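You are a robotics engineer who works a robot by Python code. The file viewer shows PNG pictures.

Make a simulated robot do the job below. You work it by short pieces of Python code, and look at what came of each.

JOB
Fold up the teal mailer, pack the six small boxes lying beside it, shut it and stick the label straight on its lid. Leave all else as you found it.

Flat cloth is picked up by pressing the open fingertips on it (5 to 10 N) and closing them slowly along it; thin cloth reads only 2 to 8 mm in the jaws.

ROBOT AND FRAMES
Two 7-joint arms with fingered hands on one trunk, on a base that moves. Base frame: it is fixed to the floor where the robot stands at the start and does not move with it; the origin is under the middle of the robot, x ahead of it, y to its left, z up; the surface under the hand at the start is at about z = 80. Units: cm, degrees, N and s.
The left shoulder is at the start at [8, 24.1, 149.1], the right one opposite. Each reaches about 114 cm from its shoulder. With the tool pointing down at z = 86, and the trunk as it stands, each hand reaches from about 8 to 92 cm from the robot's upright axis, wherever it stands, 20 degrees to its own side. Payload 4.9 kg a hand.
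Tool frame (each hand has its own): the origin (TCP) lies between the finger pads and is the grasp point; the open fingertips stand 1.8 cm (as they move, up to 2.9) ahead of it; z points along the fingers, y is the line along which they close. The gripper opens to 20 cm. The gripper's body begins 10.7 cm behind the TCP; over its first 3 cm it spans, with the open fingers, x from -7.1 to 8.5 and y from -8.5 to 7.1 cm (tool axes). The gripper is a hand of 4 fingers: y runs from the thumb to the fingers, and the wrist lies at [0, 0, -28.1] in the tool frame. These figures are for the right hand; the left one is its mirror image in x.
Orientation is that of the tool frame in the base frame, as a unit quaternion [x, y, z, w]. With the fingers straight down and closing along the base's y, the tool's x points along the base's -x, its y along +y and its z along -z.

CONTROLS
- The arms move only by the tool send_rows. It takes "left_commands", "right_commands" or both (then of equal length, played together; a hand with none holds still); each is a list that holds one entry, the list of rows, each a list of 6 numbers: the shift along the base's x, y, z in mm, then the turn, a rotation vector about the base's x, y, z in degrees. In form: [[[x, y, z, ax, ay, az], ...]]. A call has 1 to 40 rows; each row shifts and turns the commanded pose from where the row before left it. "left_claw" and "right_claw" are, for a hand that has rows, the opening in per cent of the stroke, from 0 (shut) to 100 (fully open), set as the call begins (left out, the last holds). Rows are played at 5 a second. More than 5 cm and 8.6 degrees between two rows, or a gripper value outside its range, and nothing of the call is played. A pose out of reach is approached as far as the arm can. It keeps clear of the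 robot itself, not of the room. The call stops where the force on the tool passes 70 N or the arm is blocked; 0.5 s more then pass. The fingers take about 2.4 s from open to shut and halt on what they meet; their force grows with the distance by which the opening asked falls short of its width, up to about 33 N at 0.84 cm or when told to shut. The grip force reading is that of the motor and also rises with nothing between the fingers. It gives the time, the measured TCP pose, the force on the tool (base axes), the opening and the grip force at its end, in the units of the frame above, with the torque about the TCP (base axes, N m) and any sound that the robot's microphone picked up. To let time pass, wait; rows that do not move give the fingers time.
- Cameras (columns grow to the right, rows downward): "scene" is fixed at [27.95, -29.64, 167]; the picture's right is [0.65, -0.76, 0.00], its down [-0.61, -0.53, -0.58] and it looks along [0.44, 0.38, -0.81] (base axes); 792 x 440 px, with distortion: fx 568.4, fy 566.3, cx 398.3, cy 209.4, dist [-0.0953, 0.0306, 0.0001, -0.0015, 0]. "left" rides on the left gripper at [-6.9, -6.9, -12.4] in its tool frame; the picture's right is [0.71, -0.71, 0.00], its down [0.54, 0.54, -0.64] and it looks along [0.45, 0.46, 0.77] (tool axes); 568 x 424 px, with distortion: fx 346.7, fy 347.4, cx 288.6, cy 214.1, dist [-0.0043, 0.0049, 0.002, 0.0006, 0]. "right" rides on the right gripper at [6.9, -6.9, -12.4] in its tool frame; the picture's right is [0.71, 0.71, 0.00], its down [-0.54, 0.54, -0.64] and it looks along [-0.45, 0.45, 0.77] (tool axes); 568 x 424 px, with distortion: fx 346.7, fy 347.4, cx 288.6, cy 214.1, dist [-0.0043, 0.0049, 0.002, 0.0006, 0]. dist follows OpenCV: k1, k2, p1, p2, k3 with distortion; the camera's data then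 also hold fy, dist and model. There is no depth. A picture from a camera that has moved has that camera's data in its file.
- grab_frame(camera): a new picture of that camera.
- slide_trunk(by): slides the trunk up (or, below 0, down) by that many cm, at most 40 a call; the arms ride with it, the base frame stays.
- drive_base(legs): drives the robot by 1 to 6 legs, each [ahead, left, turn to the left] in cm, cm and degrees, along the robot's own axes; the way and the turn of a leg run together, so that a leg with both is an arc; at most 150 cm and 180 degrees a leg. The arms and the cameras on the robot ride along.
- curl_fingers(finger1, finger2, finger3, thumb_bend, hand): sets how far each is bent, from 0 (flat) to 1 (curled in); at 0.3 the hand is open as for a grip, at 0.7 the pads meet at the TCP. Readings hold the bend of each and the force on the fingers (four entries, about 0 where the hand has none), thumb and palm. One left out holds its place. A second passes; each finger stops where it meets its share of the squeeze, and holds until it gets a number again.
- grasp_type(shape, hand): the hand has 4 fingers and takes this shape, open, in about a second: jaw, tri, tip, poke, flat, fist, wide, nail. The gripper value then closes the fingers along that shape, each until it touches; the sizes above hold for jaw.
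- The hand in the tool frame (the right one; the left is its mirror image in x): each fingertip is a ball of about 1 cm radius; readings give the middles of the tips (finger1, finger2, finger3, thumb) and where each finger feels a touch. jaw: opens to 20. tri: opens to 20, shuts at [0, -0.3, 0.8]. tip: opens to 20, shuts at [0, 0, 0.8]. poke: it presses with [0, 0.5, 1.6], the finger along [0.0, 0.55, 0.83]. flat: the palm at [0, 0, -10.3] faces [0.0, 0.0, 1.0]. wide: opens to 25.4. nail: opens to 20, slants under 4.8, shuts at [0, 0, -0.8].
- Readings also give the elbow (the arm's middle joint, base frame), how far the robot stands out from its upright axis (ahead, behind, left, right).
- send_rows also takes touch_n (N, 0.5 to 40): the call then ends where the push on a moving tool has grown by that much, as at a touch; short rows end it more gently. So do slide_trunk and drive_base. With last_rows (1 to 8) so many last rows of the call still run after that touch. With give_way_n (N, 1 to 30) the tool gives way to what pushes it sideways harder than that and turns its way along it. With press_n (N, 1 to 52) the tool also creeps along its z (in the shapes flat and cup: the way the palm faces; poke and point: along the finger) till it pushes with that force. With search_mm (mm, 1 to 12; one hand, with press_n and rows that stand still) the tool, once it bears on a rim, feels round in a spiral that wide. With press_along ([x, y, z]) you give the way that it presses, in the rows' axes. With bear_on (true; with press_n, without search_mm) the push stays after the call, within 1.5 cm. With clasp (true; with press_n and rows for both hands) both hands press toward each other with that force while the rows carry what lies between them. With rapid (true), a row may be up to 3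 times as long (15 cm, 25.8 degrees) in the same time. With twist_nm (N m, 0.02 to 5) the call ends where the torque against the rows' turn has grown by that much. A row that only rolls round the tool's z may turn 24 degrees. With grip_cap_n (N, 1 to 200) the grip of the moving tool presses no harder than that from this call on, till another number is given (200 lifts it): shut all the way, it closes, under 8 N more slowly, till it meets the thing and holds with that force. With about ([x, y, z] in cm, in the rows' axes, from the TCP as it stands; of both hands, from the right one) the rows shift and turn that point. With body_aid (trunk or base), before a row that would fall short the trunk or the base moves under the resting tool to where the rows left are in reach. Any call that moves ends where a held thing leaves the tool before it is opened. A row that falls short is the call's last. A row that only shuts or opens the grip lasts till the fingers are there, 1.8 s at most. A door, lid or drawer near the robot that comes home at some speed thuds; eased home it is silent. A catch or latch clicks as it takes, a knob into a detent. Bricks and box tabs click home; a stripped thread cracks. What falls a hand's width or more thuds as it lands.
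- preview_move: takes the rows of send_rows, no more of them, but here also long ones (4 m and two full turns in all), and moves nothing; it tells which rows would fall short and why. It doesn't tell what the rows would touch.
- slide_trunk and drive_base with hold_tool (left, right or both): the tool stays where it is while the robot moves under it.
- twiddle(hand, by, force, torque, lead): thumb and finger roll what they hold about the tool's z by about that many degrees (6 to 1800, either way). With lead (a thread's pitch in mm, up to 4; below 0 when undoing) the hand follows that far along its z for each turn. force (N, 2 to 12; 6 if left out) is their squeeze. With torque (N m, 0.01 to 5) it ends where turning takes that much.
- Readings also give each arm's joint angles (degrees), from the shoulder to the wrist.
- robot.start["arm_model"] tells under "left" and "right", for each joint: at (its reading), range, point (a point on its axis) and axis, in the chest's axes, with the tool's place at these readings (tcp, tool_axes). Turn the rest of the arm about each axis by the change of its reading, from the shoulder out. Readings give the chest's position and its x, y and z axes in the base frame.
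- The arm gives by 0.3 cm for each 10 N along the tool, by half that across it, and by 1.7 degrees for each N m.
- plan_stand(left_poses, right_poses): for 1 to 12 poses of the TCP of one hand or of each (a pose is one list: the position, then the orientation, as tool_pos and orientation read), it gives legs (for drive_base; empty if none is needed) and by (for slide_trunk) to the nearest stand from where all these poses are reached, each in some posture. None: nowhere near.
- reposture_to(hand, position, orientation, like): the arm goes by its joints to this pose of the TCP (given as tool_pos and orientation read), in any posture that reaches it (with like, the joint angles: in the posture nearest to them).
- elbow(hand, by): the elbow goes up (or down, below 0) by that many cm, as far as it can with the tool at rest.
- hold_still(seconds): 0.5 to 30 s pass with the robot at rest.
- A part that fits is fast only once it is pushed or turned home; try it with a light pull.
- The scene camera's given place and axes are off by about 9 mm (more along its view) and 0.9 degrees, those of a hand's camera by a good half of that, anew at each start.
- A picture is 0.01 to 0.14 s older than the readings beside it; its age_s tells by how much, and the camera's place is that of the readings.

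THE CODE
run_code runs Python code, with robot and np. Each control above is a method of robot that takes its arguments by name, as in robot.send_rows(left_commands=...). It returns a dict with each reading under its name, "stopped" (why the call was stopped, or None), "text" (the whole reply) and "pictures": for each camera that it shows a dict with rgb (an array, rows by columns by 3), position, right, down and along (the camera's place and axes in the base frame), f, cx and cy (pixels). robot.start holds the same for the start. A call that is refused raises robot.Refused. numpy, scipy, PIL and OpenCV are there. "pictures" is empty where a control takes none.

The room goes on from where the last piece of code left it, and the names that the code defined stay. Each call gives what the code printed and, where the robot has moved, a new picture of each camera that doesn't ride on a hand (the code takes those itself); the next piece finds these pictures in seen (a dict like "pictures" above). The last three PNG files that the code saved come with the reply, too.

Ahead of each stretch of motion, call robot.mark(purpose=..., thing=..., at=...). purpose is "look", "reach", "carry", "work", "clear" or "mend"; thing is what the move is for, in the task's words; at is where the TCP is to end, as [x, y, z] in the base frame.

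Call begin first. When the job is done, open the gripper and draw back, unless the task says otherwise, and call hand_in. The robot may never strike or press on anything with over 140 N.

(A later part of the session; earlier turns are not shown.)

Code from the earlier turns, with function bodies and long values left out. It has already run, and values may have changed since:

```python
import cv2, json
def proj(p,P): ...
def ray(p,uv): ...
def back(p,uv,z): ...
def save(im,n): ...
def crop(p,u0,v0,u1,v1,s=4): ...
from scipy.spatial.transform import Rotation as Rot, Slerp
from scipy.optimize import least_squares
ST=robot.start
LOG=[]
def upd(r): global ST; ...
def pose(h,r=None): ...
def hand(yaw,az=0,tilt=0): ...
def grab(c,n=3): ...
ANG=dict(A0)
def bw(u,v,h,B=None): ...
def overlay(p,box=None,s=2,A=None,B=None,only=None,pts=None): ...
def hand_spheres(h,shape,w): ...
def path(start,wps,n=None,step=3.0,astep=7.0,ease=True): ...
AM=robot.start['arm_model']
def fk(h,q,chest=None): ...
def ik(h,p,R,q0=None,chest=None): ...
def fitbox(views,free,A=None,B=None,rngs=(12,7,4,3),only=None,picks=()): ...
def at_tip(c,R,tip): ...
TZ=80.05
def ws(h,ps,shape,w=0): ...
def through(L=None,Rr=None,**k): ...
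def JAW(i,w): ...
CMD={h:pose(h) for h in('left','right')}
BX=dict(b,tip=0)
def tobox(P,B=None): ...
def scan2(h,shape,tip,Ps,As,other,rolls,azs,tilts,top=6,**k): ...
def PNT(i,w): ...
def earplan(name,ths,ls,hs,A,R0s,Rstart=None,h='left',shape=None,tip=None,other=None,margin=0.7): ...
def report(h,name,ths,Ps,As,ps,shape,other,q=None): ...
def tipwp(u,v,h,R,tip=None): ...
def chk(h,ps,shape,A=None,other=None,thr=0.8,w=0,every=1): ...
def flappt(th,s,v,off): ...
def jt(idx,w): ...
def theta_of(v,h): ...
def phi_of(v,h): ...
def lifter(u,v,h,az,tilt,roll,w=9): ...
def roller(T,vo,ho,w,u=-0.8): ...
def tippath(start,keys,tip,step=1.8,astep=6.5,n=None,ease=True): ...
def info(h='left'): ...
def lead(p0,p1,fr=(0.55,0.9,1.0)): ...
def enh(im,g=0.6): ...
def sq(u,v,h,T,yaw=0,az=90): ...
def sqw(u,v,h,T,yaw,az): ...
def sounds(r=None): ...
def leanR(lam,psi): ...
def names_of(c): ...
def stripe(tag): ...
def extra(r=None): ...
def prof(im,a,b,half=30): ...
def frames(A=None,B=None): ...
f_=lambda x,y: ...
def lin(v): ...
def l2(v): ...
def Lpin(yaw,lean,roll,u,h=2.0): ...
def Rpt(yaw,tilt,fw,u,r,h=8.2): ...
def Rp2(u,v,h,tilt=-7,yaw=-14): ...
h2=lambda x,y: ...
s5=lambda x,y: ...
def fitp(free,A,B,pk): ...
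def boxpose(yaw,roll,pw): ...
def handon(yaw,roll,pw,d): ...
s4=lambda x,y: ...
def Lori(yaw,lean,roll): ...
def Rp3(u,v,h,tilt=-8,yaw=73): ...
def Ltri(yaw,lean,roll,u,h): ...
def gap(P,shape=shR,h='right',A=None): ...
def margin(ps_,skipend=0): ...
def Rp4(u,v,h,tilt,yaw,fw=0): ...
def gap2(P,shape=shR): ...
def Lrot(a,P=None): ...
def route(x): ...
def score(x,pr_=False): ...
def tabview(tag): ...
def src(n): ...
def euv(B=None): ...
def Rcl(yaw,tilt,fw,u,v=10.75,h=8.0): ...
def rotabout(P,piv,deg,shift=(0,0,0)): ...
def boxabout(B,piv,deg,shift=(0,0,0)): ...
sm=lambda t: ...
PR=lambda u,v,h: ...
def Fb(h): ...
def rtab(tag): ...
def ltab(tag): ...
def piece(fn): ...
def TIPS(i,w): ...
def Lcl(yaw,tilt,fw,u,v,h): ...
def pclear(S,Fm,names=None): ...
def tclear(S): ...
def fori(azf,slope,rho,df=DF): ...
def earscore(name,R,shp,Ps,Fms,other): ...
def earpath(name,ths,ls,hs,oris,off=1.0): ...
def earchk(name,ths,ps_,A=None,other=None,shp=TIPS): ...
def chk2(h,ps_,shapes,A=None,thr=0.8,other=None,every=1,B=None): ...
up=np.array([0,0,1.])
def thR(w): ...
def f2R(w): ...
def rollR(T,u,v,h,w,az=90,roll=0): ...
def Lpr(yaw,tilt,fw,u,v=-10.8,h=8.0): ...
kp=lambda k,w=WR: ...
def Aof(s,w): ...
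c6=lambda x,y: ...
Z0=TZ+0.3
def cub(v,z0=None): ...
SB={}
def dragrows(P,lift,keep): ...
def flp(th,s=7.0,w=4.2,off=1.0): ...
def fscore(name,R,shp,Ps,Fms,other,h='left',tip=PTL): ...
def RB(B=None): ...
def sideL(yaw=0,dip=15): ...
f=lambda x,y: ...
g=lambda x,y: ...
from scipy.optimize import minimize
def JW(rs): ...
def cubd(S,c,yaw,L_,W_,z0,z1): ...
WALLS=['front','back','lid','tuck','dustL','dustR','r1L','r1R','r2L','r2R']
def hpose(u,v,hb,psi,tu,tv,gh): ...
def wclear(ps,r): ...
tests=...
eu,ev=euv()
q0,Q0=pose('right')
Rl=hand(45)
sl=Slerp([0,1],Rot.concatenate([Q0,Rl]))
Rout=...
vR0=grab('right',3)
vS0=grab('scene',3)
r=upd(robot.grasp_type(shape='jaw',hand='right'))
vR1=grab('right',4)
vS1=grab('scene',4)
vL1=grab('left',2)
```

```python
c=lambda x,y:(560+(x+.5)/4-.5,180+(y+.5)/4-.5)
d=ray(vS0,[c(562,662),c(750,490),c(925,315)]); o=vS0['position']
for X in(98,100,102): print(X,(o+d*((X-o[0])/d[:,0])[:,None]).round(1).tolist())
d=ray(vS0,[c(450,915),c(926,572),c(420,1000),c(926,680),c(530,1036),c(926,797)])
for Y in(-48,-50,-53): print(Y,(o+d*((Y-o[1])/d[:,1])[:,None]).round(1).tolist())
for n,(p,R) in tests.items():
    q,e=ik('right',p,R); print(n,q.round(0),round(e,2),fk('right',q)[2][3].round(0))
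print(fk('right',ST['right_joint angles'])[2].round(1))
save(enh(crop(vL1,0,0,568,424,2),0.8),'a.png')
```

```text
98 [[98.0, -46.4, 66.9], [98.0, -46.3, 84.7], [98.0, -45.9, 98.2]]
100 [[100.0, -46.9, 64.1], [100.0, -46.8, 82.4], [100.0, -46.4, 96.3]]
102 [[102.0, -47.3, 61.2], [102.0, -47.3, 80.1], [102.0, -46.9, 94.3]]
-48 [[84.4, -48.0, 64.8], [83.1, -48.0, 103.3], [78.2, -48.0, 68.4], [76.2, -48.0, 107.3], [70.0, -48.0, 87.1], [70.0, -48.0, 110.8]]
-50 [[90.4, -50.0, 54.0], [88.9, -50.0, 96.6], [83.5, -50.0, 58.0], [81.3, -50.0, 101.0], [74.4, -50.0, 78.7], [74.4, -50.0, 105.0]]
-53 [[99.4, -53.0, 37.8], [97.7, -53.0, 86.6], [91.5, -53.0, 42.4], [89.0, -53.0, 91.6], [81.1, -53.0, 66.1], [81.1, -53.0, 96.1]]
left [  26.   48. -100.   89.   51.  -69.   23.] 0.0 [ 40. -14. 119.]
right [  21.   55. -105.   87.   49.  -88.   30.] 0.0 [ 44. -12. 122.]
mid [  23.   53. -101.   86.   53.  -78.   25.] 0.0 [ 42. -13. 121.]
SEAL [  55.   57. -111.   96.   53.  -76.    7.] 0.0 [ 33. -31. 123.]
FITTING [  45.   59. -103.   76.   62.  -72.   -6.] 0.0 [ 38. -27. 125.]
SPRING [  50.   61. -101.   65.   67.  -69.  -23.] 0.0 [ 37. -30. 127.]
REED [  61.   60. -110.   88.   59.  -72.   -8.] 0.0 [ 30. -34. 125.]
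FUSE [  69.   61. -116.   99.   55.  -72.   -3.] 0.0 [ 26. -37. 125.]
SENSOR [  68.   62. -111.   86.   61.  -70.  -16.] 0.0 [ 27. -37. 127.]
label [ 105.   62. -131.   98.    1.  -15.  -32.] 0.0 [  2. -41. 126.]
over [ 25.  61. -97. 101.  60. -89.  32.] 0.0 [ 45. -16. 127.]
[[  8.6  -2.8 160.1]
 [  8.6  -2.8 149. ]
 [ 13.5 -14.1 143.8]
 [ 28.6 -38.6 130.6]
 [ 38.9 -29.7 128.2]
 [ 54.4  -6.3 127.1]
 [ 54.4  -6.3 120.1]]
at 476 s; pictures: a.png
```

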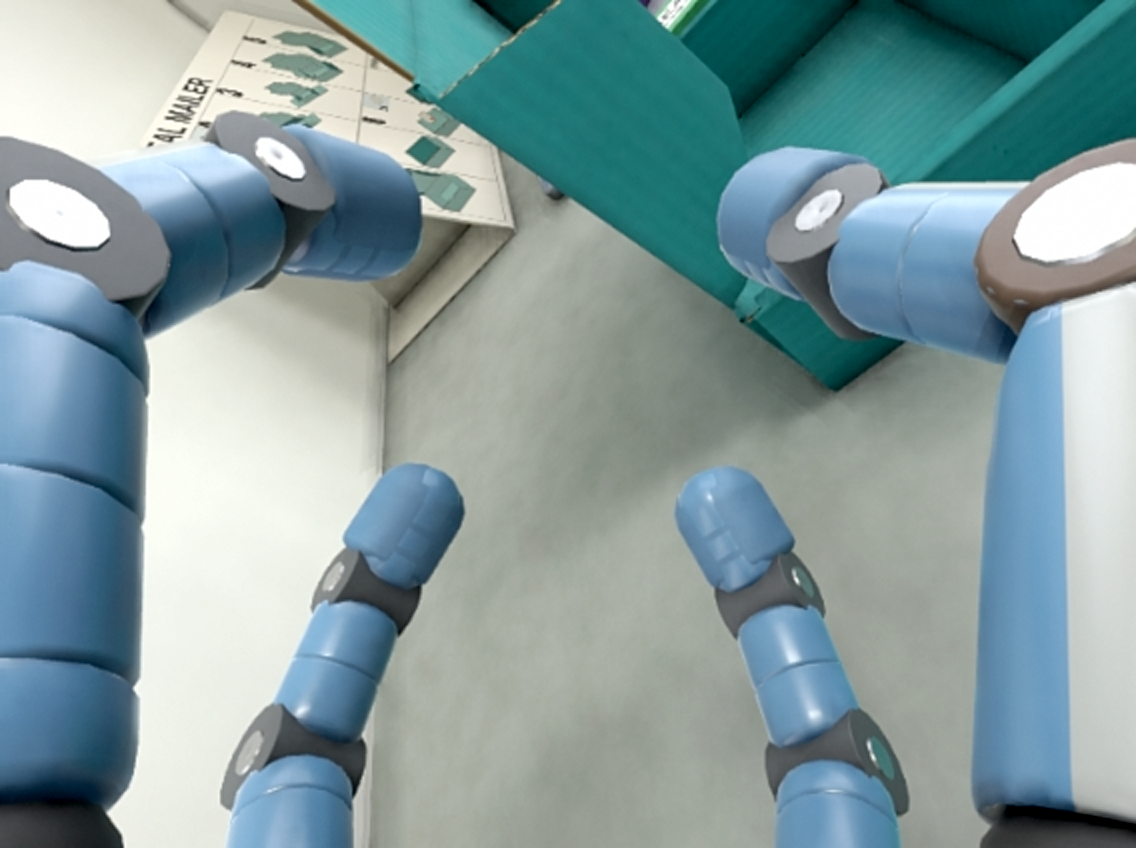

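```python
def ik_el(h,p,R,ez,q0=None):
    q0=np.array(ST[h+'_joint angles'] if q0 is None else q0,float); rg=np.array(AM[h]['range'])
    def f(q):
        a,B,P=fk(h,q); return np.r_[a-p,np.degrees(Rot.from_matrix(B@R.as_matrix().T).as_rotvec())*.5,(P[3][2]-ez)*0.3,(q-q0)*0.001]
    s=least_squares(f,np.clip(q0,rg[:,0]+.1,rg[:,1]-.1),bounds=(rg[:,0],rg[:,1])); return s.x,np.linalg.norm(s.fun[:6])
def chain(h,ps,q=None):
    q=np.array(ST[h+'_joint angles'] if q is None else q,float); out=[]
    for p,R in ps:
        q,e=ik(h,p,R,q); out.append((q,e,fk(h,q)[2][3]))
    return out
for dz in(-8,-12,-16,-20):
    q,e=ik_el('right',*pose('right'),130.9+dz); print(dz,q.round(0),round(e,2),fk('right',q)[2][3].round(0))
    for n in('FUSE','SENSOR','SPRING','left','right'):
        p,R=tests[n]; ps=path(pose('right'),[(p+up*10,R),(p,R)],step=5,ease=False); c_=chain('right',ps,q)
        print('    ',n,'min y',round(min(x[2][1] for x in c_),1),'q6',round(min(x[0][5] for x in c_)),'end',c_[-1][0].round(0),c_[-1][2].round(0))
```

```text
-8 [  68.   55.  -99.  118.   55. -100.    4.] 0.0 [ 26. -35. 123.]
     FUSE min y -36.8 q6 -96 end [  74.   50. -109.   99.   47.  -82.  -11.] [ 21. -34. 119.]
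     SENSOR min y -37.8 q6 -96 end [  71.   53. -101.   86.   52.  -79.  -22.] [ 24. -35. 121.]
     SPRING min y -35.3 q6 -96 end [ 51.  55. -91.  65.  58. -75. -26.] [ 35. -29. 123.]
     left min y -31.1 q6 -100 end [ 27.  40. -91.  89.  44. -76.  17.] [ 36. -12. 115.]
     right min y -30.8 q6 -105 end [ 23.  47. -97.  87.  41. -94.  24.] [ 40. -12. 118.]
-12 [  69.   48.  -95.  118.   51. -106.   -0.] 0.0 [ 24. -32. 119.]
     FUSE min y -34.2 q6 -102 end [  77.   45. -105.   99.   43.  -86.  -15.] [ 19. -32. 116.]
     SENSOR min y -35.7 q6 -102 end [ 72.  47. -96.  86.  47. -83. -26.] [ 23. -33. 118.]
     SPRING min y -33.0 q6 -102 end [ 51.  51. -85.  65.  53. -78. -28.] [ 34. -27. 121.]
     left min y -28.5 q6 -106 end [ 27.  36. -86.  89.  41. -79.  13.] [ 34. -11. 113.]
     right min y -28.3 q6 -109 end [ 24.  43. -92.  87.  35. -97.  20.] [ 38. -11. 116.]
-16 [  70.   40.  -90.  118.   44. -112.   -6.] 0.0 [ 22. -29. 115.]
     FUSE min y -30.6 q6 -108 end [  79.   38. -100.   99.   37.  -91.  -21.] [ 18. -28. 113.]
     SENSOR min y -32.7 q6 -108 end [ 72.  42. -90.  86.  42. -87. -30.] [ 21. -30. 116.]
     SPRING min y -30.4 q6 -107 end [ 50.  48. -79.  65.  47. -81. -31.] [ 33. -26. 119.]
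     left min y -24.9 q6 -112 end [ 26.  31. -80.  89.  37. -82.   9.] [ 32. -10. 111.]
     right min y -25.0 q6 -114 end [  24.   38.  -87.   87.   30. -100.   16.] [ 35. -10. 114.]
-20 [  70.   35.  -86.  118.   39. -115.  -11.] 0.23 [ 21. -26. 113.]
     FUSE min y -27.8 q6 -111 end [ 80.  33. -96.  99.  33. -94. -25.] [ 17. -26. 111.]
     SENSOR min y -30.6 q6 -112 end [ 72.  38. -85.  86.  38. -90. -33.] [ 21. -28. 114.]
     SPRING min y -28.7 q6 -111 end [ 49.  46. -74.  65.  44. -83. -33.] [ 33. -25. 118.]
     left min y -22.4 q6 -115 end [ 25.  29. -77.  89.  34. -84.   7.] [ 30.  -9. 110.]
     right min y -23.8 q6 -115 end [  24.   37.  -85.   87.   28. -101.   14.] [ 35. -10. 113.]
at 476 s; pictures: none, as the robot has not moved
```

```python
for nm,vs in(('scene',[vS1]),('R0',[vR0]),('R1+L1',[vR1,vL1]),('all',[vS1,vR0,vR1,vL1])):
    print(nm); A1,B1=fitbox(vs,['x','y','yaw']+(['back','lid','dustL','dustR','front'] if nm=='all' else []),ANG,dict(BX,x=58.2,y=24.2,yaw=1.5),rngs=(8,5,3))
def drawc(p,items,box=None,s=2,z0=None,im=None):
    h,w=p['rgb'].shape[:2]; box=box or (0,0,w,h); im=crop(p,*box,s).copy() if im is None else im
    f=lambda uv:tuple((((uv-np.array(box[:2])+0.5)*s-0.5)*16).astype(int))
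    for v in items:
        T_,Bm=cub(v,v[6] if len(v)>6 else z0); a,b=proj(p,T_),proj(p,Bm)
        for i in range(4):
            for x,y in((a[i],a[(i+1)%4]),(a[i],b[i]),(b[i],b[(i+1)%4])): cv2.line(im,f(x),f(y),(0,255,255),1,cv2.LINE_AA,4)
    return im
save(drawc(vR1,SB.values(),(80,30,400,280),4),'a.png'); save(drawc(vS0,SB.values(),(370,230,580,440),5),'b.png'); save(overlay(vR0,None,2,A1,B1),'c.png'); print(Z0)
```

```text
scene
{'x': (58.23, 0.05), 'y': (24.91, 0.04), 'yaw': (-0.7, 0.27)} [101] med 0.63
R0
{'x': (58.66, 0.13), 'y': (23.79, 0.03), 'yaw': (-1.21, 0.37)} [43] med 0.79
R1+L1
{'x': (57.84, 0.06), 'y': (23.64, 0.03), 'yaw': (-1.62, 0.41)} [31, 8] med 0.86
all
{'x': (58.24, 0.04), 'y': (23.98, 0.03), 'yaw': (0.5, 0.12), 'back': (86.67, 1.27), 'lid': (-3.0, 1.72), 'dustL': (96.89, 1.44), 'dustR': (121.84, 13.75), 'front': (91.6, 1.23)} [61, 31, 27, 10] med 0.57
80.35
at 476 s; pictures: a.png, b.png, c.png
```

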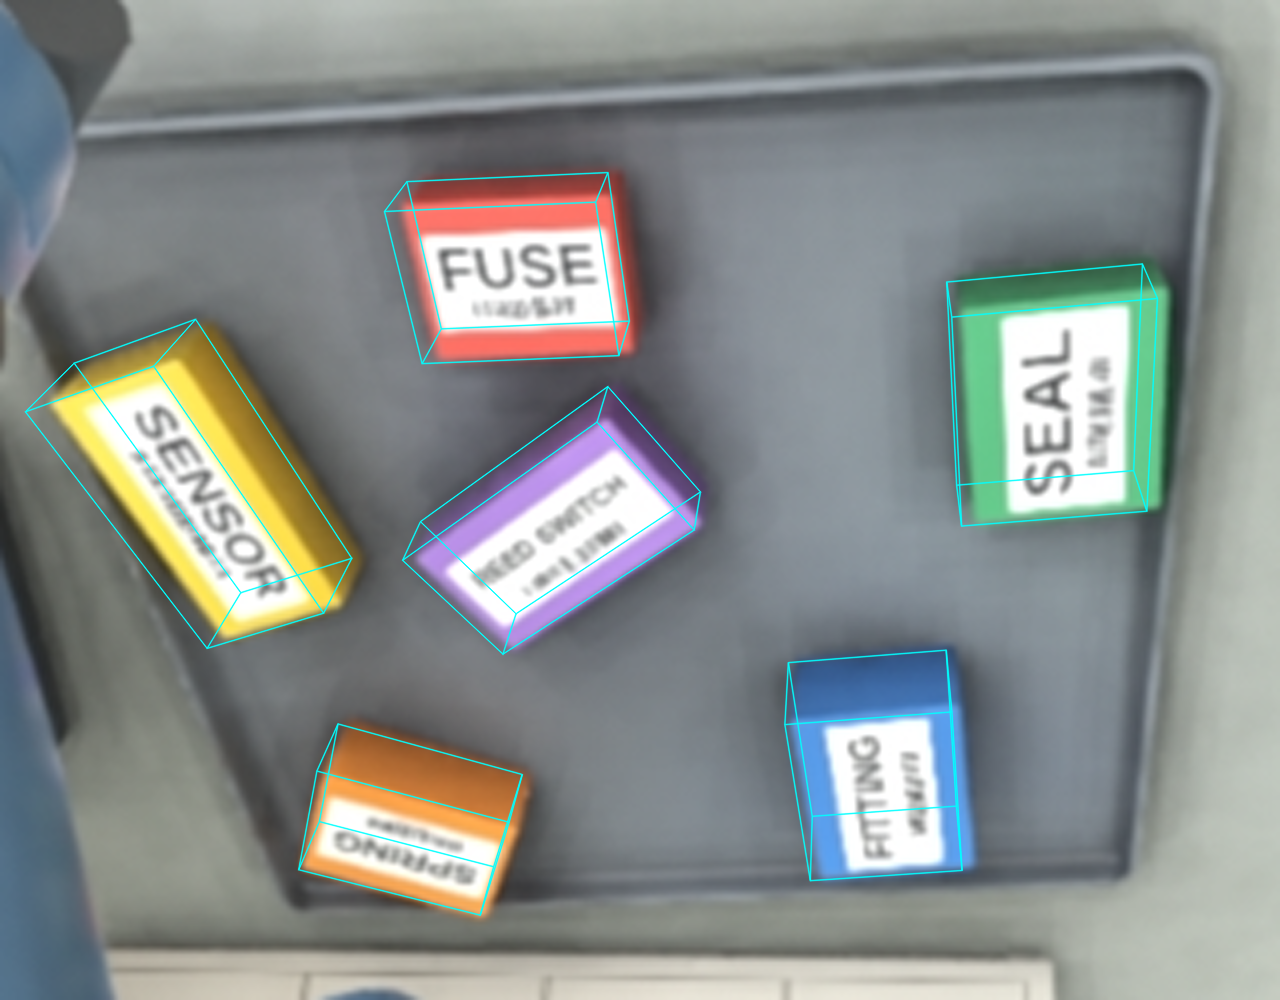

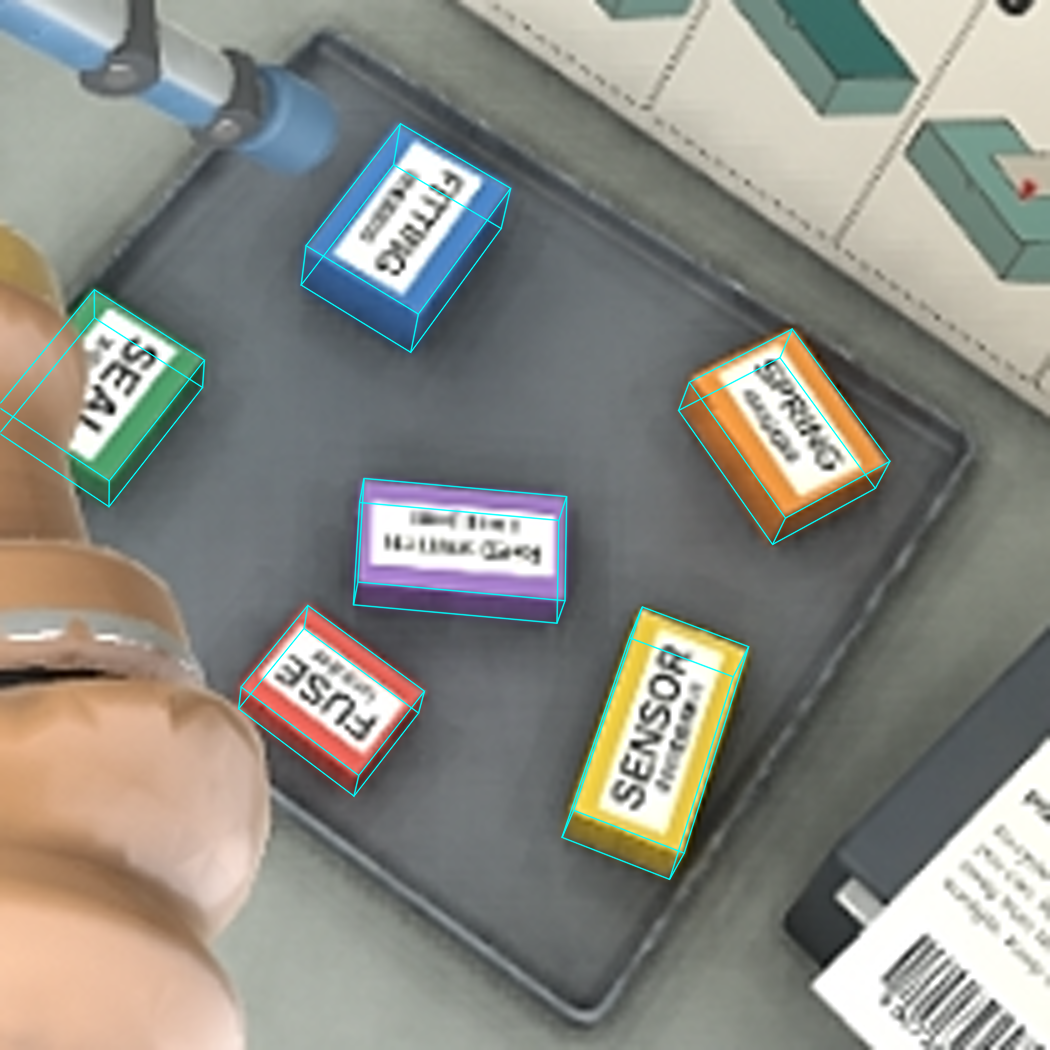

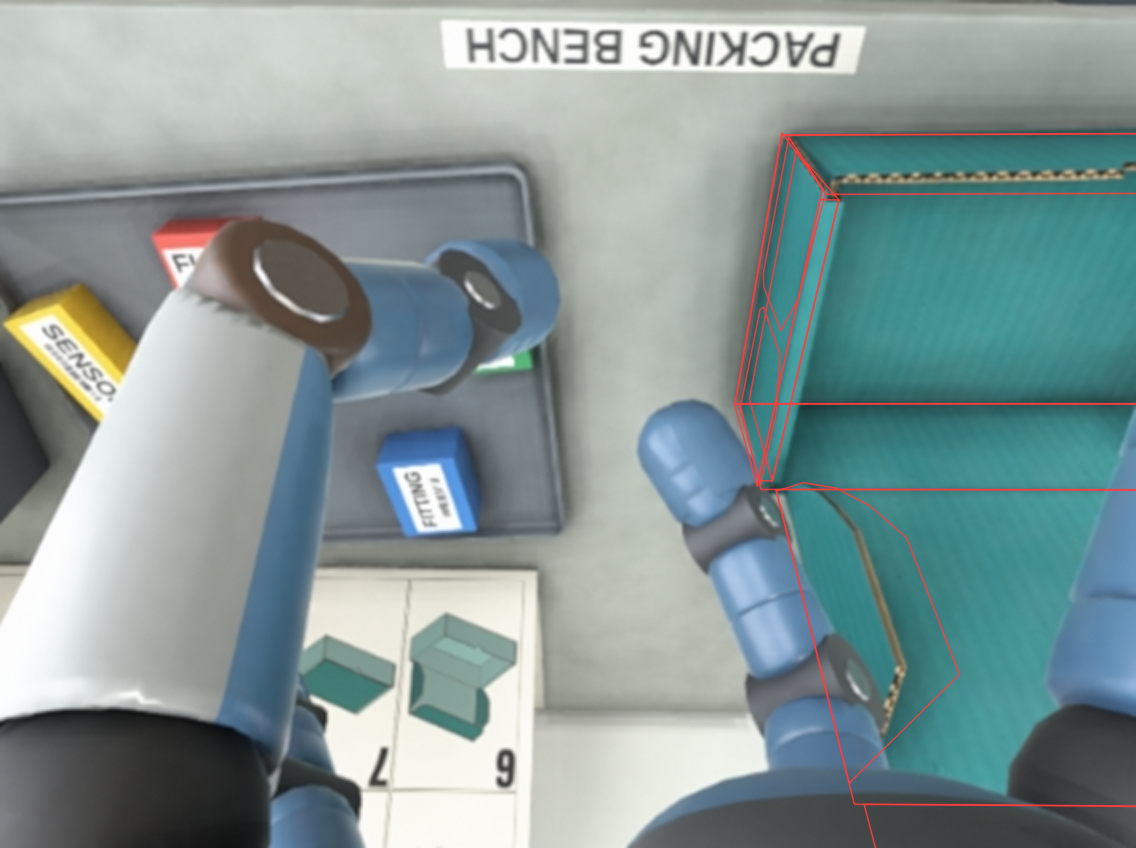

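```python
cR=lambda x,y:(80+(x+.5)/4-.5,30+(y+.5)/4-.5)
PK={'FUSE':([(402,205),(617,198),(634,352),(434,360)],[(418,180),(625,172)]),
'SEAL':([(961,310),(1169,290),(1161,506),(972,524)],[(957,280),(1155,262)]),
'FITTING':([(793,720),(960,708),(973,868),(818,878)],[(796,660),(955,650)]),
'SPRING':([(327,770),(518,818),(490,916),(305,868)],[(345,722),(530,775)]),
'REED':([(607,421),(701,526),(511,650),(414,556)],[(617,386),(708,490),(432,520)]),
'SENSOR':([(50,403),(178,358),(343,605),(224,638)],[(212,320),(364,557)])}
names=list(PK); obs={}
for n in names:
    T_,Bm=cub(SB[n]); o=[]
    for P,pp,lv in((T_,PK[n][0],0),(Bm,PK[n][1],1)):
        a=proj(vR1,P)+[3,0]
        for uv in pp: uv=np.array(cR(*uv)); o.append((lv,int(np.linalg.norm(a-uv,axis=1).argmin()),uv))
    obs[n]=(o,proj(vS0,T_),proj(vS0,Bm))
def fi(x):
    res=[]
    for k,n in enumerate(names):
        v=x[6*k:6*k+6]; TB=cub(v,x[-1]); o,sT,sB=obs[n]
        res+=[proj(vR1,TB[lv][i])[0]-uv for lv,i,uv in o]
        sh=np.array([x[-3],x[-2],0]); res+=[(proj(vS0,TB[0]+sh)-sT).ravel(),0.6*(proj(vS0,TB[1]+sh)-sB).ravel()]
    return np.concatenate(res+[[ (x[-1]-80.35)*2]])
s=least_squares(fi,np.r_[np.concatenate([SB[n] for n in names]),0,0,80.35]); print(s.x[-3:],np.abs(s.fun).mean())
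SB2={n:s.x[6*k:6*k+6] for k,n in enumerate(names)}
for n in names: print(n,SB2[n].round(2))
save(enh(crop(vS1,170,40,380,310,4),0.7),'a.png'); save(enh(crop(vR0,340,40,568,400,3),0.8),'b.png')
```

```text
[ 0.06 -0.25 80.3 ] 0.1878373081316932
FUSE [ 56.49 -13.41 -87.86   4.55   3.43   1.67]
SEAL [59.49 -1.23  6.24  5.37  4.51  1.82]
FITTING [70.67 -5.09  6.22  5.91  4.45  2.69]
SPRING [ 73.2  -18.95  69.47   5.48   4.18   2.07]
REED [ 63.02 -13.43 -54.23   6.43   3.5    1.83]
SENSOR [ 61.96 -21.81  18.56   6.95   3.47   2.12]
at 476 s; pictures: a.png, b.png
```

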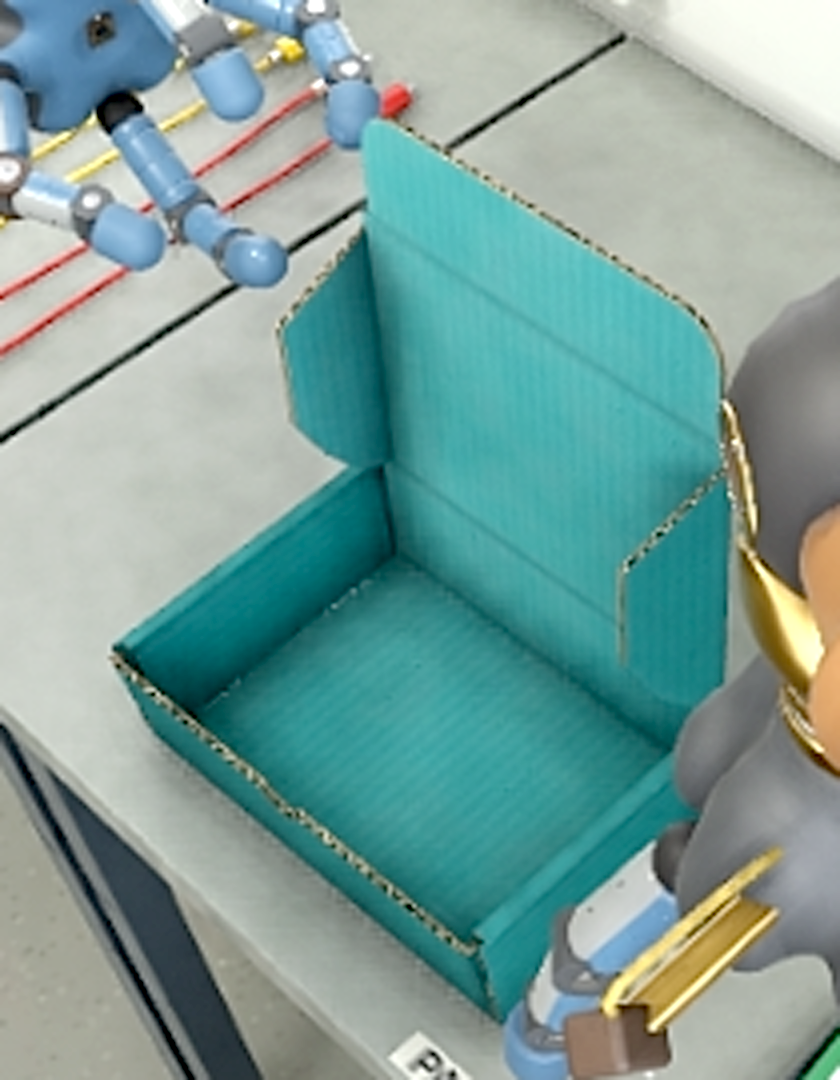

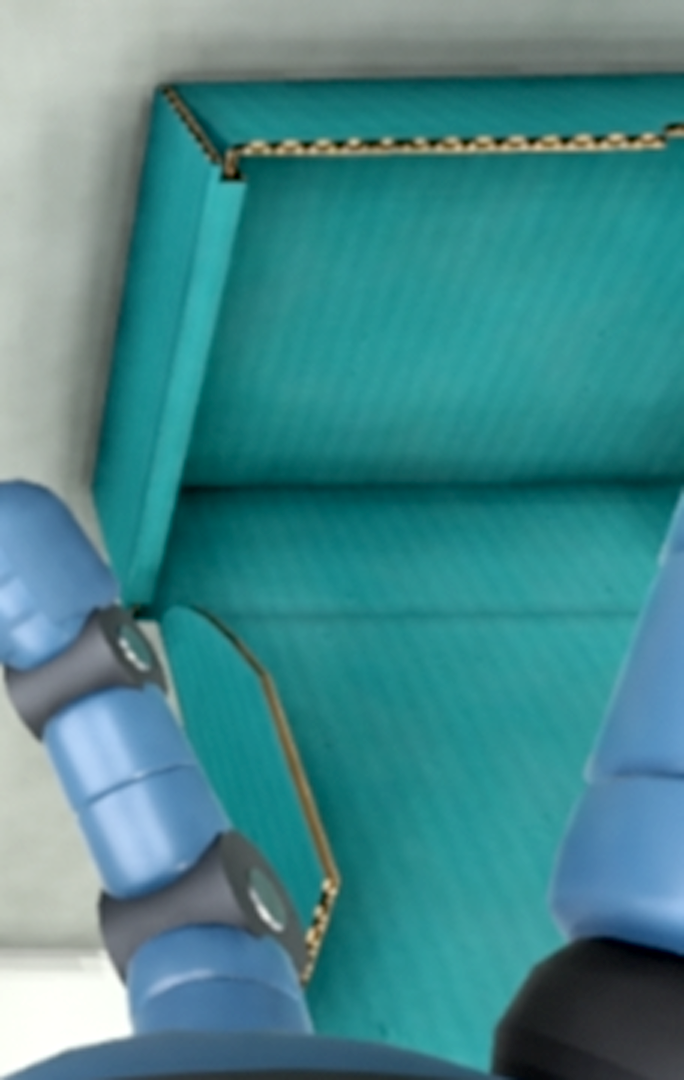

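```python
c3=lambda x,y:(340+(x+.5)/3-.5,40+(y+.5)/3-.5)
pk3=[(vS1,'front',(-13.8,11.25,0),f(113,657)),(vS1,'front',(-13.8,-11.25,0),f(475,951)),
(vS1,'lid',(28.35,10.5,0),f(364,208)),
(vS1,'dustR',(25.7,-16.05,0),f(624,570)),(vS1,'dustL',(25.7,16.05,0),f(279,331)),(vS1,'dustL',(20.2,16.08,0),f(294,422)),(vS1,'dustR',(20.2,-16.08,0),f(624,662)),
(vS1,'base',(7.27,10.7,0.13),f(396,553)),(vS1,'base',(-7.4,-11.5,0),f(499,1020)),(vS1,'base',(-7.4,11.5,0),f(155,734)),
(vL1,'base',(7.4,11.5,0),g(836,390)),(vL1,'lid',(28.35,10.5,0),g(410,92)),
(vR0,'base',(-7.4,-11.5,0),c3(162,85)),(vR0,'base',(7.4,-11.5,0),c3(92,488)),(vR0,'front',(-13.8,-11.25,0),c3(228,150)),(vR0,'dustR',(25.7,-16.05,0),c3(335,882)),(vR0,'dustR',(20.2,-16.08,0),c3(268,678)),(vR1,'base',(7.4,-11.5,0),g(938,360))]
A1,B1=fitp(['x','y','yaw','back','lid','dustL','dustR','front'],ANG,BX,pk3)
save(overlay(vS1,(170,40,380,310),4,A1,B1),'a.png')
# card plane and tray rim from two views
def tri(obs):
    A_=np.zeros((3,3)); b=np.zeros(3)
    for p,uv in obs:
        d=ray(p,[uv])[0]; d/=np.linalg.norm(d); M=np.eye(3)-np.outer(d,d); A_+=M; b+=M@p['position']
    X=np.linalg.solve(A_,b); return X,[np.round(proj(p,X)[0]-uv,1).tolist() for p,uv in obs]
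cS=lambda x,y:(370+(x+.5)/5-.5,230+(y+.5)/5-.5)
print('card corner',tri([(vS0,g(917,455)),(vR1,g(687,540)),(vR0,g(537,572))]))
print('card 6 top line',tri([(vS0,g(982,336)),(vR1,g(681,768)),(vR0,g(521,792))]))
print('tray FL',tri([(vS0,cS(322,36)),(vR1,cR(1127,877)),(vR0,g(562,530))]),'FR',tri([(vS0,cS(972,440)),(vR1,cR(297,905))]))
print('tray NL',tri([(vS1,g(700,661)),(vR1,cR(1208,66)),(vR0,g(521,169))]))
```

```text
{'x': np.float64(58.21), 'y': np.float64(24.23), 'yaw': np.float64(1.14), 'back': np.float64(82.61), 'lid': np.float64(1.65), 'dustL': np.float64(96.53), 'dustR': np.float64(96.71), 'front': np.float64(86.49)} [-0.  -0.1 -2.7 -0.   0.3  0.4 -1.6 -1.2  0.2 -1.4  0.4  0.2 -1.  -0.4  1.1 -0.1 -0.3  0.6 -0.4 -0.7  1.   0.7  3.1  0.8 -1.7  0.3 -0.5 -0.1  0.5  0.6 -0.2 -0.1 -0.9 -0.1 -1.  -0.1]
card corner (array([80.65,  0.73, 80.19]), [[-0.7, -0.9], [-1.5, 0.5], [0.1, -1.0]])
card 6 top line (array([86.75, -0.13, 92.53]), [[-0.4, -1.3], [0.7, -0.1], [-1.9, -1.4]])
tray FL (array([75.78,  2.5 , 80.77]), [[-0.5, -1.1], [-1.0, -0.9], [-0.5, -0.1]]) FR (array([ 77.75, -23.99,  80.5 ]), [[-0.0, -0.1], [-0.1, -0.2]])
tray NL (array([52.45,  1.04, 80.57]), [[-1.0, 0.5], [-1.2, 0.7], [0.4, 1.3]])
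at 476 s; pictures: a.png
```

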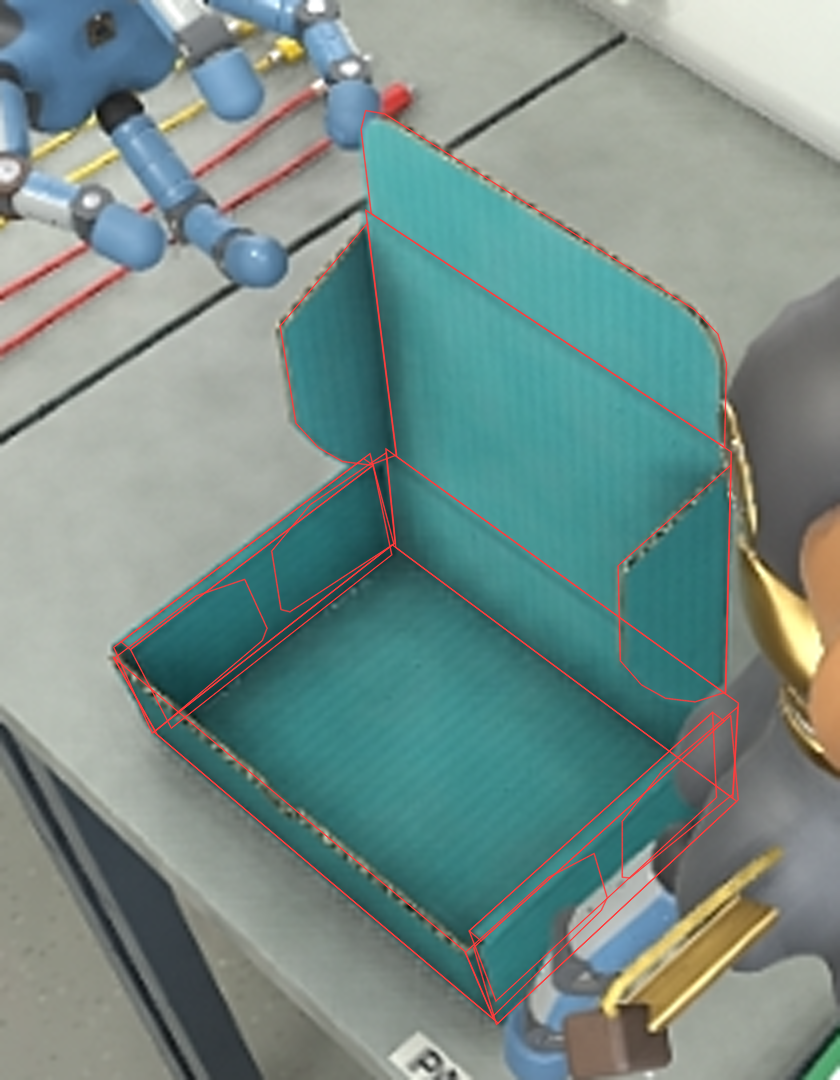

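```python
BX.update({k:B1[k] for k in('x','y','yaw')}); ANG.update({k:A1[k] for k in('back','lid','dustL','dustR','front')}); SB=SB2; Z0=80.3
cb=back(vS0,[g(1328,743)],TZ)[0]; print(cb)
ca=np.array([80.65,0.73,TZ]); e1=(cb-ca)/np.linalg.norm(cb-ca); e2=np.array([86.75,-0.13,92.53])-ca; e2-=e1*(e2@e1); e2/=np.linalg.norm(e2); cn=np.cross(e1,e2); cn*=-np.sign(cn[0]); print(cn)
def rtouch(v,psi,c=None):
    "radius at which each of the four fingers (azimuth psi+k*90) meets box v"
    out=[]
    for k in range(4):
        a=np.radians(psi+90*k); rr=np.arange(7,0.5,-0.02); c0=v[:2] if c is None else c
        S=np.c_[c0[0]+rr*np.cos(a),c0[1]+rr*np.sin(a),0*rr+1,0*rr+0.95]; d=cubd(S,v[:2],v[2],v[3],v[4],0,2); out.append(rr[np.argmax(d<0)])
    return np.array(out)
def tray_clear(ps,r,present):
    S,lab=ws('right',ps,JAW,2*(r-1)); o={'card':float(((S[:,:3]-ca)@cn-S[:,3]).min())}
    for m in present: v=SB[m]; o[m]=float(cubd(S,v[:2],v[2],v[3],v[4],Z0,Z0+v[5]).min())
    n=min(o,key=o.get); return round(o[n],2),n
for n,present in(('SEAL',['FITTING','FUSE','REED']),('FITTING',['REED','SPRING']),('SENSOR',['REED','FUSE','SPRING']),('SPRING',['REED']),('FUSE',['REED']),('REED',['FUSE','SENSOR'])):
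    v=SB[n]; print(n,v.round(1))
    for dl in range(-45,45,15) if n not in('FUSE','REED') else range(-45,45,5):
        psi=v[2]+dl; rt=rtouch(v,psi); r0=rt.max()+0.55
        print('   ',dl,rt[:2].round(2),tray_clear(at_tip([v[0],v[1],Z0+1.15],hand(psi),np.array([0,0,.8])),r0,present))
```

```text
[ 80.58 -41.38  80.05]
[-0.9   0.    0.44]
SEAL [59.5 -1.2  6.2  5.4  4.5  1.8]
    -45 [4.38 4.38] (1.98, 'FITTING')
    -30 [4.18 3.7 ] (1.08, 'FITTING')
    -15 [3.76 3.32] (1.14, 'FITTING')
    0 [3.62 3.2 ] (2.21, 'FITTING')
    15 [3.76 3.32] (2.1, 'REED')
    30 [4.18 3.7 ] (2.53, 'REED')
FITTING [70.7 -5.1  6.2  5.9  4.4  2.7]
    -45 [4.44 4.44] (2.07, 'REED')
    -30 [4.5  3.66] (2.66, 'REED')
    -15 [4.04 3.28] (3.66, 'card')
    0 [3.9  3.16] (3.44, 'SPRING')
    15 [4.04 3.28] (2.98, 'REED')
    30 [4.5  3.66] (2.47, 'REED')
SENSOR [ 62.  -21.8  18.6   7.    3.5   2.1]
    -45 [3.78 3.78] (-0.47, 'REED')
    -30 [4.78 3.1 ] (-0.95, 'REED')
    -15 [4.58 2.78] (-0.15, 'REED')
    0 [4.42 2.68] (0.95, 'FUSE')
    15 [4.58 2.78] (0.34, 'FUSE')
    30 [4.78 3.1 ] (0.59, 'REED')
SPRING [ 73.2 -18.9  69.5   5.5   4.2   2.1]
    -45 [4.24 4.24] (1.69, 'card')
    -30 [4.26 3.5 ] (2.06, 'REED')
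    -15 [3.82 3.14] (1.11, 'REED')
    0 [3.68 3.02] (1.34, 'REED')
    15 [3.82 3.14] (1.46, 'card')
    30 [4.26 3.5 ] (1.23, 'card')
FUSE [ 56.5 -13.4 -87.9   4.5   3.4   1.7]
    -45 [3.68 3.68] (0.4, 'REED')
    -40 [3.78 3.46] (0.79, 'REED')
    -35 [3.78 3.24] (0.59, 'REED')
    -30 [3.7  3.06] (0.23, 'REED')
    -25 [3.54 2.92] (-0.08, 'REED')
    -20 [3.42 2.82] (-0.37, 'REED')
    -15 [3.32 2.74] (-0.62, 'REED')
    -10 [3.26 2.7 ] (-0.82, 'REED')
    -5 [3.22 2.66] (-0.86, 'REED')
    0 [3.22 2.66] (-0.86, 'REED')
    5 [3.22 2.66] (-0.86, 'REED')
    10 [3.26 2.7 ] (-1.0, 'REED')
    15 [3.32 2.74] (-1.17, 'REED')
    20 [3.42 2.82] (-1.37, 'REED')
    25 [3.54 2.92] (-1.05, 'REED')
    30 [3.7  3.06] (-0.7, 'REED')
    35 [3.78 3.24] (-0.33, 'REED')
    40 [3.78 3.46] (0.05, 'REED')
REED [ 63.  -13.4 -54.2   6.4   3.5   1.8]
    -45 [3.8 3.8] (-0.67, 'FUSE')
    -40 [4.18 3.52] (-0.94, 'FUSE')
    -35 [4.48 3.28] (-1.26, 'FUSE')
    -30 [4.6 3.1] (-1.37, 'FUSE')
    -25 [4.56 2.96] (-1.29, 'FUSE')
    -20 [4.42 2.86] (-1.07, 'FUSE')
    -15 [4.3  2.78] (-0.83, 'FUSE')
    -10 [4.22 2.72] (-0.61, 'FUSE')
    -5 [4.18 2.7 ] (-0.34, 'FUSE')
    0 [4.16 2.68] (0.02, 'FUSE')
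    5 [4.18 2.7 ] (0.41, 'FUSE')
    10 [4.22 2.72] (0.73, 'FUSE')
    15 [4.3  2.78] (0.3, 'FUSE')
    20 [4.42 2.86] (-0.14, 'FUSE')
    25 [4.56 2.96] (-0.58, 'FUSE')
    30 [4.6 3.1] (-0.85, 'FUSE')
    35 [4.48 3.28] (-0.92, 'FUSE')
    40 [4.18 3.52] (-0.77, 'FUSE')
at 476 s; pictures: none, as the robot has not moved
```

```python
TP=np.array([0,0,0.8]); FL=0.3
PL={}   # placed: name -> (x,y,yaw,L,W,H,z0)
def item_corners(v,ps_grasp):
    T_,Bm=cub(v,v[6] if len(v)>6 else Z0); p,R=ps_grasp; return R.inv().apply(np.r_[T_,Bm]-p)
def place_pose(C,u,v,hb,psi,tu,tv,dz=0.0):
    "C: item corners in the tool frame. Returns the hand pose and the predicted resting place"
    R=hand(psi+BX['yaw'],np.degrees(np.arctan2(tv,tu))+BX['yaw'],np.hypot(tu,tv)); W=R.apply(C); i=4+int(W[4:,2].argmin())
    n=np.cross(W[5]-W[4],W[7]-W[4]); n*=np.sign(n[2])/np.linalg.norm(n); ax=np.cross(n,[0,0,1]); Q=Rot.from_rotvec(ax/(np.linalg.norm(ax)+1e-9)*np.arccos(np.clip(n[2],-1,1)))
    Wf=W[i]+Q.apply(W-W[i]); c=Wf[4:].mean(0); tgt=bw(u,v,hb); p=tgt-c+np.array([0,0,dz]); e=Wf[4]-Wf[7]
    return (p,R),(tgt[0],tgt[1],np.degrees(np.arctan2(e[1],e[0])))
def item_pts(C,ps):
    W=ps[1].apply(C)+ps[0]; E=[(i,(i+1)%4) for i in range(4)]+[(4+i,4+(i+1)%4) for i in range(4)]+[(i,i+4) for i in range(4)]
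    P=np.array([W[a]*(1-t)+W[b]*t for a,b in E for t in np.linspace(0,1,7)[:-1]]); return np.c_[P,np.zeros(len(P))]
def clear_all(ps,rs,C=None,placed=None,Fm=None,skip=()):
    Fm=Fm or frames(); placed=PL if placed is None else placed
    S,lab=ws('right',ps,JW(rs if np.ndim(rs) else [rs]*4)); o={}
    for n,d in pclear(S,Fm,WALLS).items(): o[n+':'+lab[d.argmin()]]=d.min()
    for m,v in placed.items():
        if m in skip: continue
        d=cubd(S,v[:2],v[2],v[3],v[4],v[6],v[6]+v[5]); o[m+':'+lab[d.argmin()]]=d.min()
    if C is not None:
        I=item_pts(C,ps)
        for n,d in pclear(I,Fm,WALLS).items(): o[n+':item']=d.min()
        for m,v in placed.items():
            if m not in skip: o[m+':item']=cubd(I,v[:2],v[2],v[3],v[4],v[6],v[6]+v[5]).min()
    return {k:round(float(x),2) for k,x in sorted(o.items(),key=lambda t:t[1])[:4]}
def gpose(n,psi,gh=1.15,az=0,tl=0): v=SB[n]; return at_tip([v[0],v[1],Z0+gh],hand(psi,az,tl),TP)
plan=[('FITTING',96.2,1.4,(-0.4,5.3),FL,45,(2,9),()),('SPRING',69.5,1.15,(-0.7,5.1),FL+2.69,45,(2,13),('FITTING',)),
('REED',45.8,1.1,(0,-0.85),FL,45,(0,0),()),('FUSE',2.1,1.1,(-0.5,-6.6),FL,45,(2,-15),()),
('SENSOR',108.6,1.15,(0,-1.1),FL+1.83,45,(0,0),('REED',)),('SEAL',6.2,1.25,(0,-1.1),FL+3.95,45,(0,0),('SENSOR',))]
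def trial(plan):
    pl={}
    for n,psi,gh,(u,v),hb,pp,(tu,tv),skip in plan:
        G=gpose(n,psi,gh); C=item_corners(SB[n],G); P,rest=place_pose(C,u,v,hb,pp,tu,tv); r=rtouch(SB[n],psi).max()+0.3
        pl2=dict(pl); print(n,'r',round(r,2),clear_all(P,r,C,pl,skip=skip)); pl[n]=np.r_[rest,SB[n][3:6],TZ+hb]
        print('      yaw',round(rest[2]),'corners v',tobox(cub(pl[n])[0])[:,1].round(1),'tips h',tobox(P[0]+P[1].apply([[r,0,.8],[0,r,.8],[-r,0,.8],[0,-r,.8]]))[:,2].round(2)-hb)
    return pl
pl=trial(plan)
```

```text
FITTING r 4.2 {'dustL:f2.0': -0.16, 'r2L:f1.1': 0.38, 'r1L:f1.1': 0.38, 'front:f4.0': 0.5}
      yaw -44 corners v [4.8 1.6 5.8 9. ] tips h [2.3  2.5  1.58 1.37]
SPRING r 3.98 {'dustL:f2.0': 0.14, 'r2L:f1.1': 1.27, 'r1L:f1.1': 1.27, 'front:f4.1': 1.36}
      yaw 46 corners v [8.5 5.6 1.7 4.6] tips h [2.44 2.63 1.37 1.17]
REED r 4.52 {'FITTING:item': -0.44, 'SPRING:f1.1': -0.18, 'FITTING:f2.1': 0.55, 'SPRING:item': 0.86}
      yaw -54 corners v [-2.5 -4.5  0.8  2.8] tips h [1.1 1.1 1.1 1.1]
FUSE r 3.52 {'REED:f2.2': -0.95, 'dustR:f3.0': -0.03, 'r2R:f3.1': 0.11, 'r1R:f4.1': 0.21}
      yaw -44 corners v [-7.  -9.4 -6.2 -3.8] tips h [1.08 1.25 2.54 2.36]
SENSOR r 4.72 {'SPRING:item': -0.59, 'SPRING:f1.1': 0.0, 'FITTING:item': 0.28, 'FUSE:f4.2': 0.77}
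      yaw -44 corners v [-2.3 -4.8  0.1  2.6] tips h [1.15 1.15 1.15 1.15]
SEAL r 3.92 {'SPRING:f1.2': 0.18, 'SPRING:item': 0.53, 'FITTING:item': 1.26, 'FITTING:f2.2': 2.07}
      yaw 46 corners v [ 2.4 -0.8 -4.6 -1.4] tips h [1.25 1.25 1.25 1.25]
at 476 s; pictures: none, as the robot has not moved
```

```python
import time,itertools
FM0=frames(); WL=['front','back','lid','dustL','dustR','r1L','r1R','r2L','r2R']
_hs={}
def hs(r):
    k=round(r,2)
    if k not in _hs: _hs[k]=hand_spheres('right',JAW,2*(k-1))[0].copy(); _hs[k][:,3]-=0.08
    return _hs[k]
def evalplan(spec,x,fixed=None,Fm=None):
    pl=dict(fixed or {}); cons=[]; out=[]; hard=[]
    for k,(n,C,r,below) in enumerate(spec):
        u,v,pp,tu,tv=x[5*k:5*k+5]*[1,1,10,5,10]; hb=FL if below is None else pl[below][6]+pl[below][5]-TZ
        P,rest=place_pose(C,u,v,hb,45+pp,tu,tv); S=hs(r).copy(); S[:,:3]=P[1].apply(S[:,:3])+P[0]
        for nn,d in pclear(S,Fm or FM0,WL).items(): cons.append(d.min()+(0.15 if nn.startswith('dust') else 0))
        me=np.r_[rest,SB[n][3:6],TZ+hb]; T_,Bm=cub(me,me[6]); I=np.array([T_[i]*(1-t)+T_[(i+1)%4]*t for i in range(4) for t in np.linspace(0,1,13)[:-1]]); I=np.c_[I,np.zeros(len(I))]
        for m,w in pl.items():
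            if m==below: continue
            cons.append(cubd(S,w[:2],w[2],w[3],w[4],w[6]-3,w[6]+w[5]).min())
            if w[6]+w[5]>me[6]-0.25 and not(below and w[6]+w[5]<pl[below][6]+0.1):
                I[:,2]=w[6]-1; a=cubd(I,w[:2],w[2],w[3],w[4],w[6]-9,w[6]+9).min(); J=np.c_[cub(w,w[6])[1],np.zeros(4)]; cons.append(min(a,cubd(J,me[:2],me[2],me[3],me[4],w[6]-9,w[6]+9).min()))
        cb_=tobox(T_); cons+=[9.6-cb_[:,1].max(),9.6+cb_[:,1].min(),cb_[:,0].min()+5.8]
        if below: hard.append(0.8-np.linalg.norm(me[:2]-pl[below][:2]))
        pl[n]=me; out.append(P)
    return np.array(cons),np.array(hard),pl,out
def optplan(items,x0,fixed=None,it=30,Fm=None,tmax=1.7):
    spec=[]
    for n,psi,gh,below in items: G=gpose(n,psi,gh); spec.append((n,item_corners(SB[n],G),rtouch(SB[n],psi).max()+0.3,below))
    x0=np.r_[np.ravel(x0)/np.tile([1,1,10,5,10],len(items)),0]; lam=np.tile([0,0,.02,.02,.015],len(items))
    bd=[(-3,3),(-7.5,7.5),(-1.5,1.5),(-1.5,1.5),(-tmax,tmax)]*len(items)+[(-3,1.0)]
    def con(z): c,h,_,_=evalplan(spec,z[:-1],fixed,Fm); return np.r_[c-z[-1],h]
    s=minimize(lambda z:-z[-1]+lam@z[:-1]**2,x0,constraints=[dict(type='ineq',fun=con)],bounds=bd,method='SLSQP',options=dict(maxiter=it,eps=2e-3,ftol=1e-3))
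    c,h,pl,out=evalplan(spec,s.x[:-1],fixed,Fm); return c.min(),s.x[:-1].reshape(-1,5)*[1,1,10,5,10],pl,out,spec
t=time.time(); RES={}
x0=[(-0.4,5.5,0,2,10),(-0.5,5.3,0,2,14),(0,-0.7,0,0,0),(0,-6.4,0,2,-15),(0,-0.9,0,0,0),(0,-0.9,0,0,0)]
for pf,pu,ps2_ in[(96.2,2.1,108.6),(6.2,92.1,18.6),(96.2,92.1,18.6),(6.2,2.1,108.6)]:
    items=[('FITTING',pf,1.3,None),('SPRING',69.5,1.15,'FITTING'),('REED',45.8,1.1,None),('FUSE',pu,1.1,None),('SENSOR',ps2_,1.15,'REED'),('SEAL',6.2,1.25,'SENSOR')]
    r_=optplan(items,x0,it=18); RES[('Z',pf,pu,ps2_)]=(items,r_); print('Z',pf,pu,ps2_,round(r_[0],2),round(time.time()-t)); print(r_[1].round(1).tolist())
```

```text
Z 96.2 2.1 108.6 0.26 12
[[-1.4, 5.7, 5.2, 0.1, 14.1], [-2.0, 6.0, -7.9, -1.7, 13.6], [-1.0, -0.5, 9.6, -1.8, 11.6], [-0.5, -6.5, -3.2, 1.2, -17.0], [-0.5, -1.1, 2.5, 0.1, 0.4], [-0.1, -1.1, 1.1, -0.0, 1.3]]
Z 6.2 92.1 18.6 0.13 23
[[-1.4, 5.8, -0.6, -2.4, 10.2], [-1.1, 5.6, -6.4, 0.2, 10.8], [0.4, -0.3, 11.9, 0.5, 2.2], [0.3, -6.3, -9.1, 2.6, -17.0], [-0.1, -0.9, 1.3, 0.0, 0.9], [-0.1, -0.9, 0.4, -0.0, 0.4]]
Z 96.2 92.1 18.6 0.2 41
[[-1.4, 5.8, 3.9, -1.0, 13.1], [-2.2, 5.8, -6.1, -1.5, 12.5], [-0.8, -0.4, 12.6, -1.8, 10.8], [-0.5, -6.6, -2.6, 0.8, -17.0], [-0.7, -1.1, 2.1, 0.1, 0.4], [-0.1, -1.2, 0.9, -0.1, 1.3]]
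Z 6.2 2.1 108.6 0.13 52
[[-1.3, 5.8, -1.8, -2.9, 11.2], [-1.0, 5.7, -7.2, -0.0, 10.5], [0.1, -0.5, 7.5, 0.1, 0.2], [0.2, -6.3, -8.2, 2.8, -17.0], [-0.2, -1.1, 13.7, -0.0, -0.0], [-0.0, -0.9, 0.1, -0.0, 0.0]]
at 476 s; pictures: none, as the robot has not moved
```

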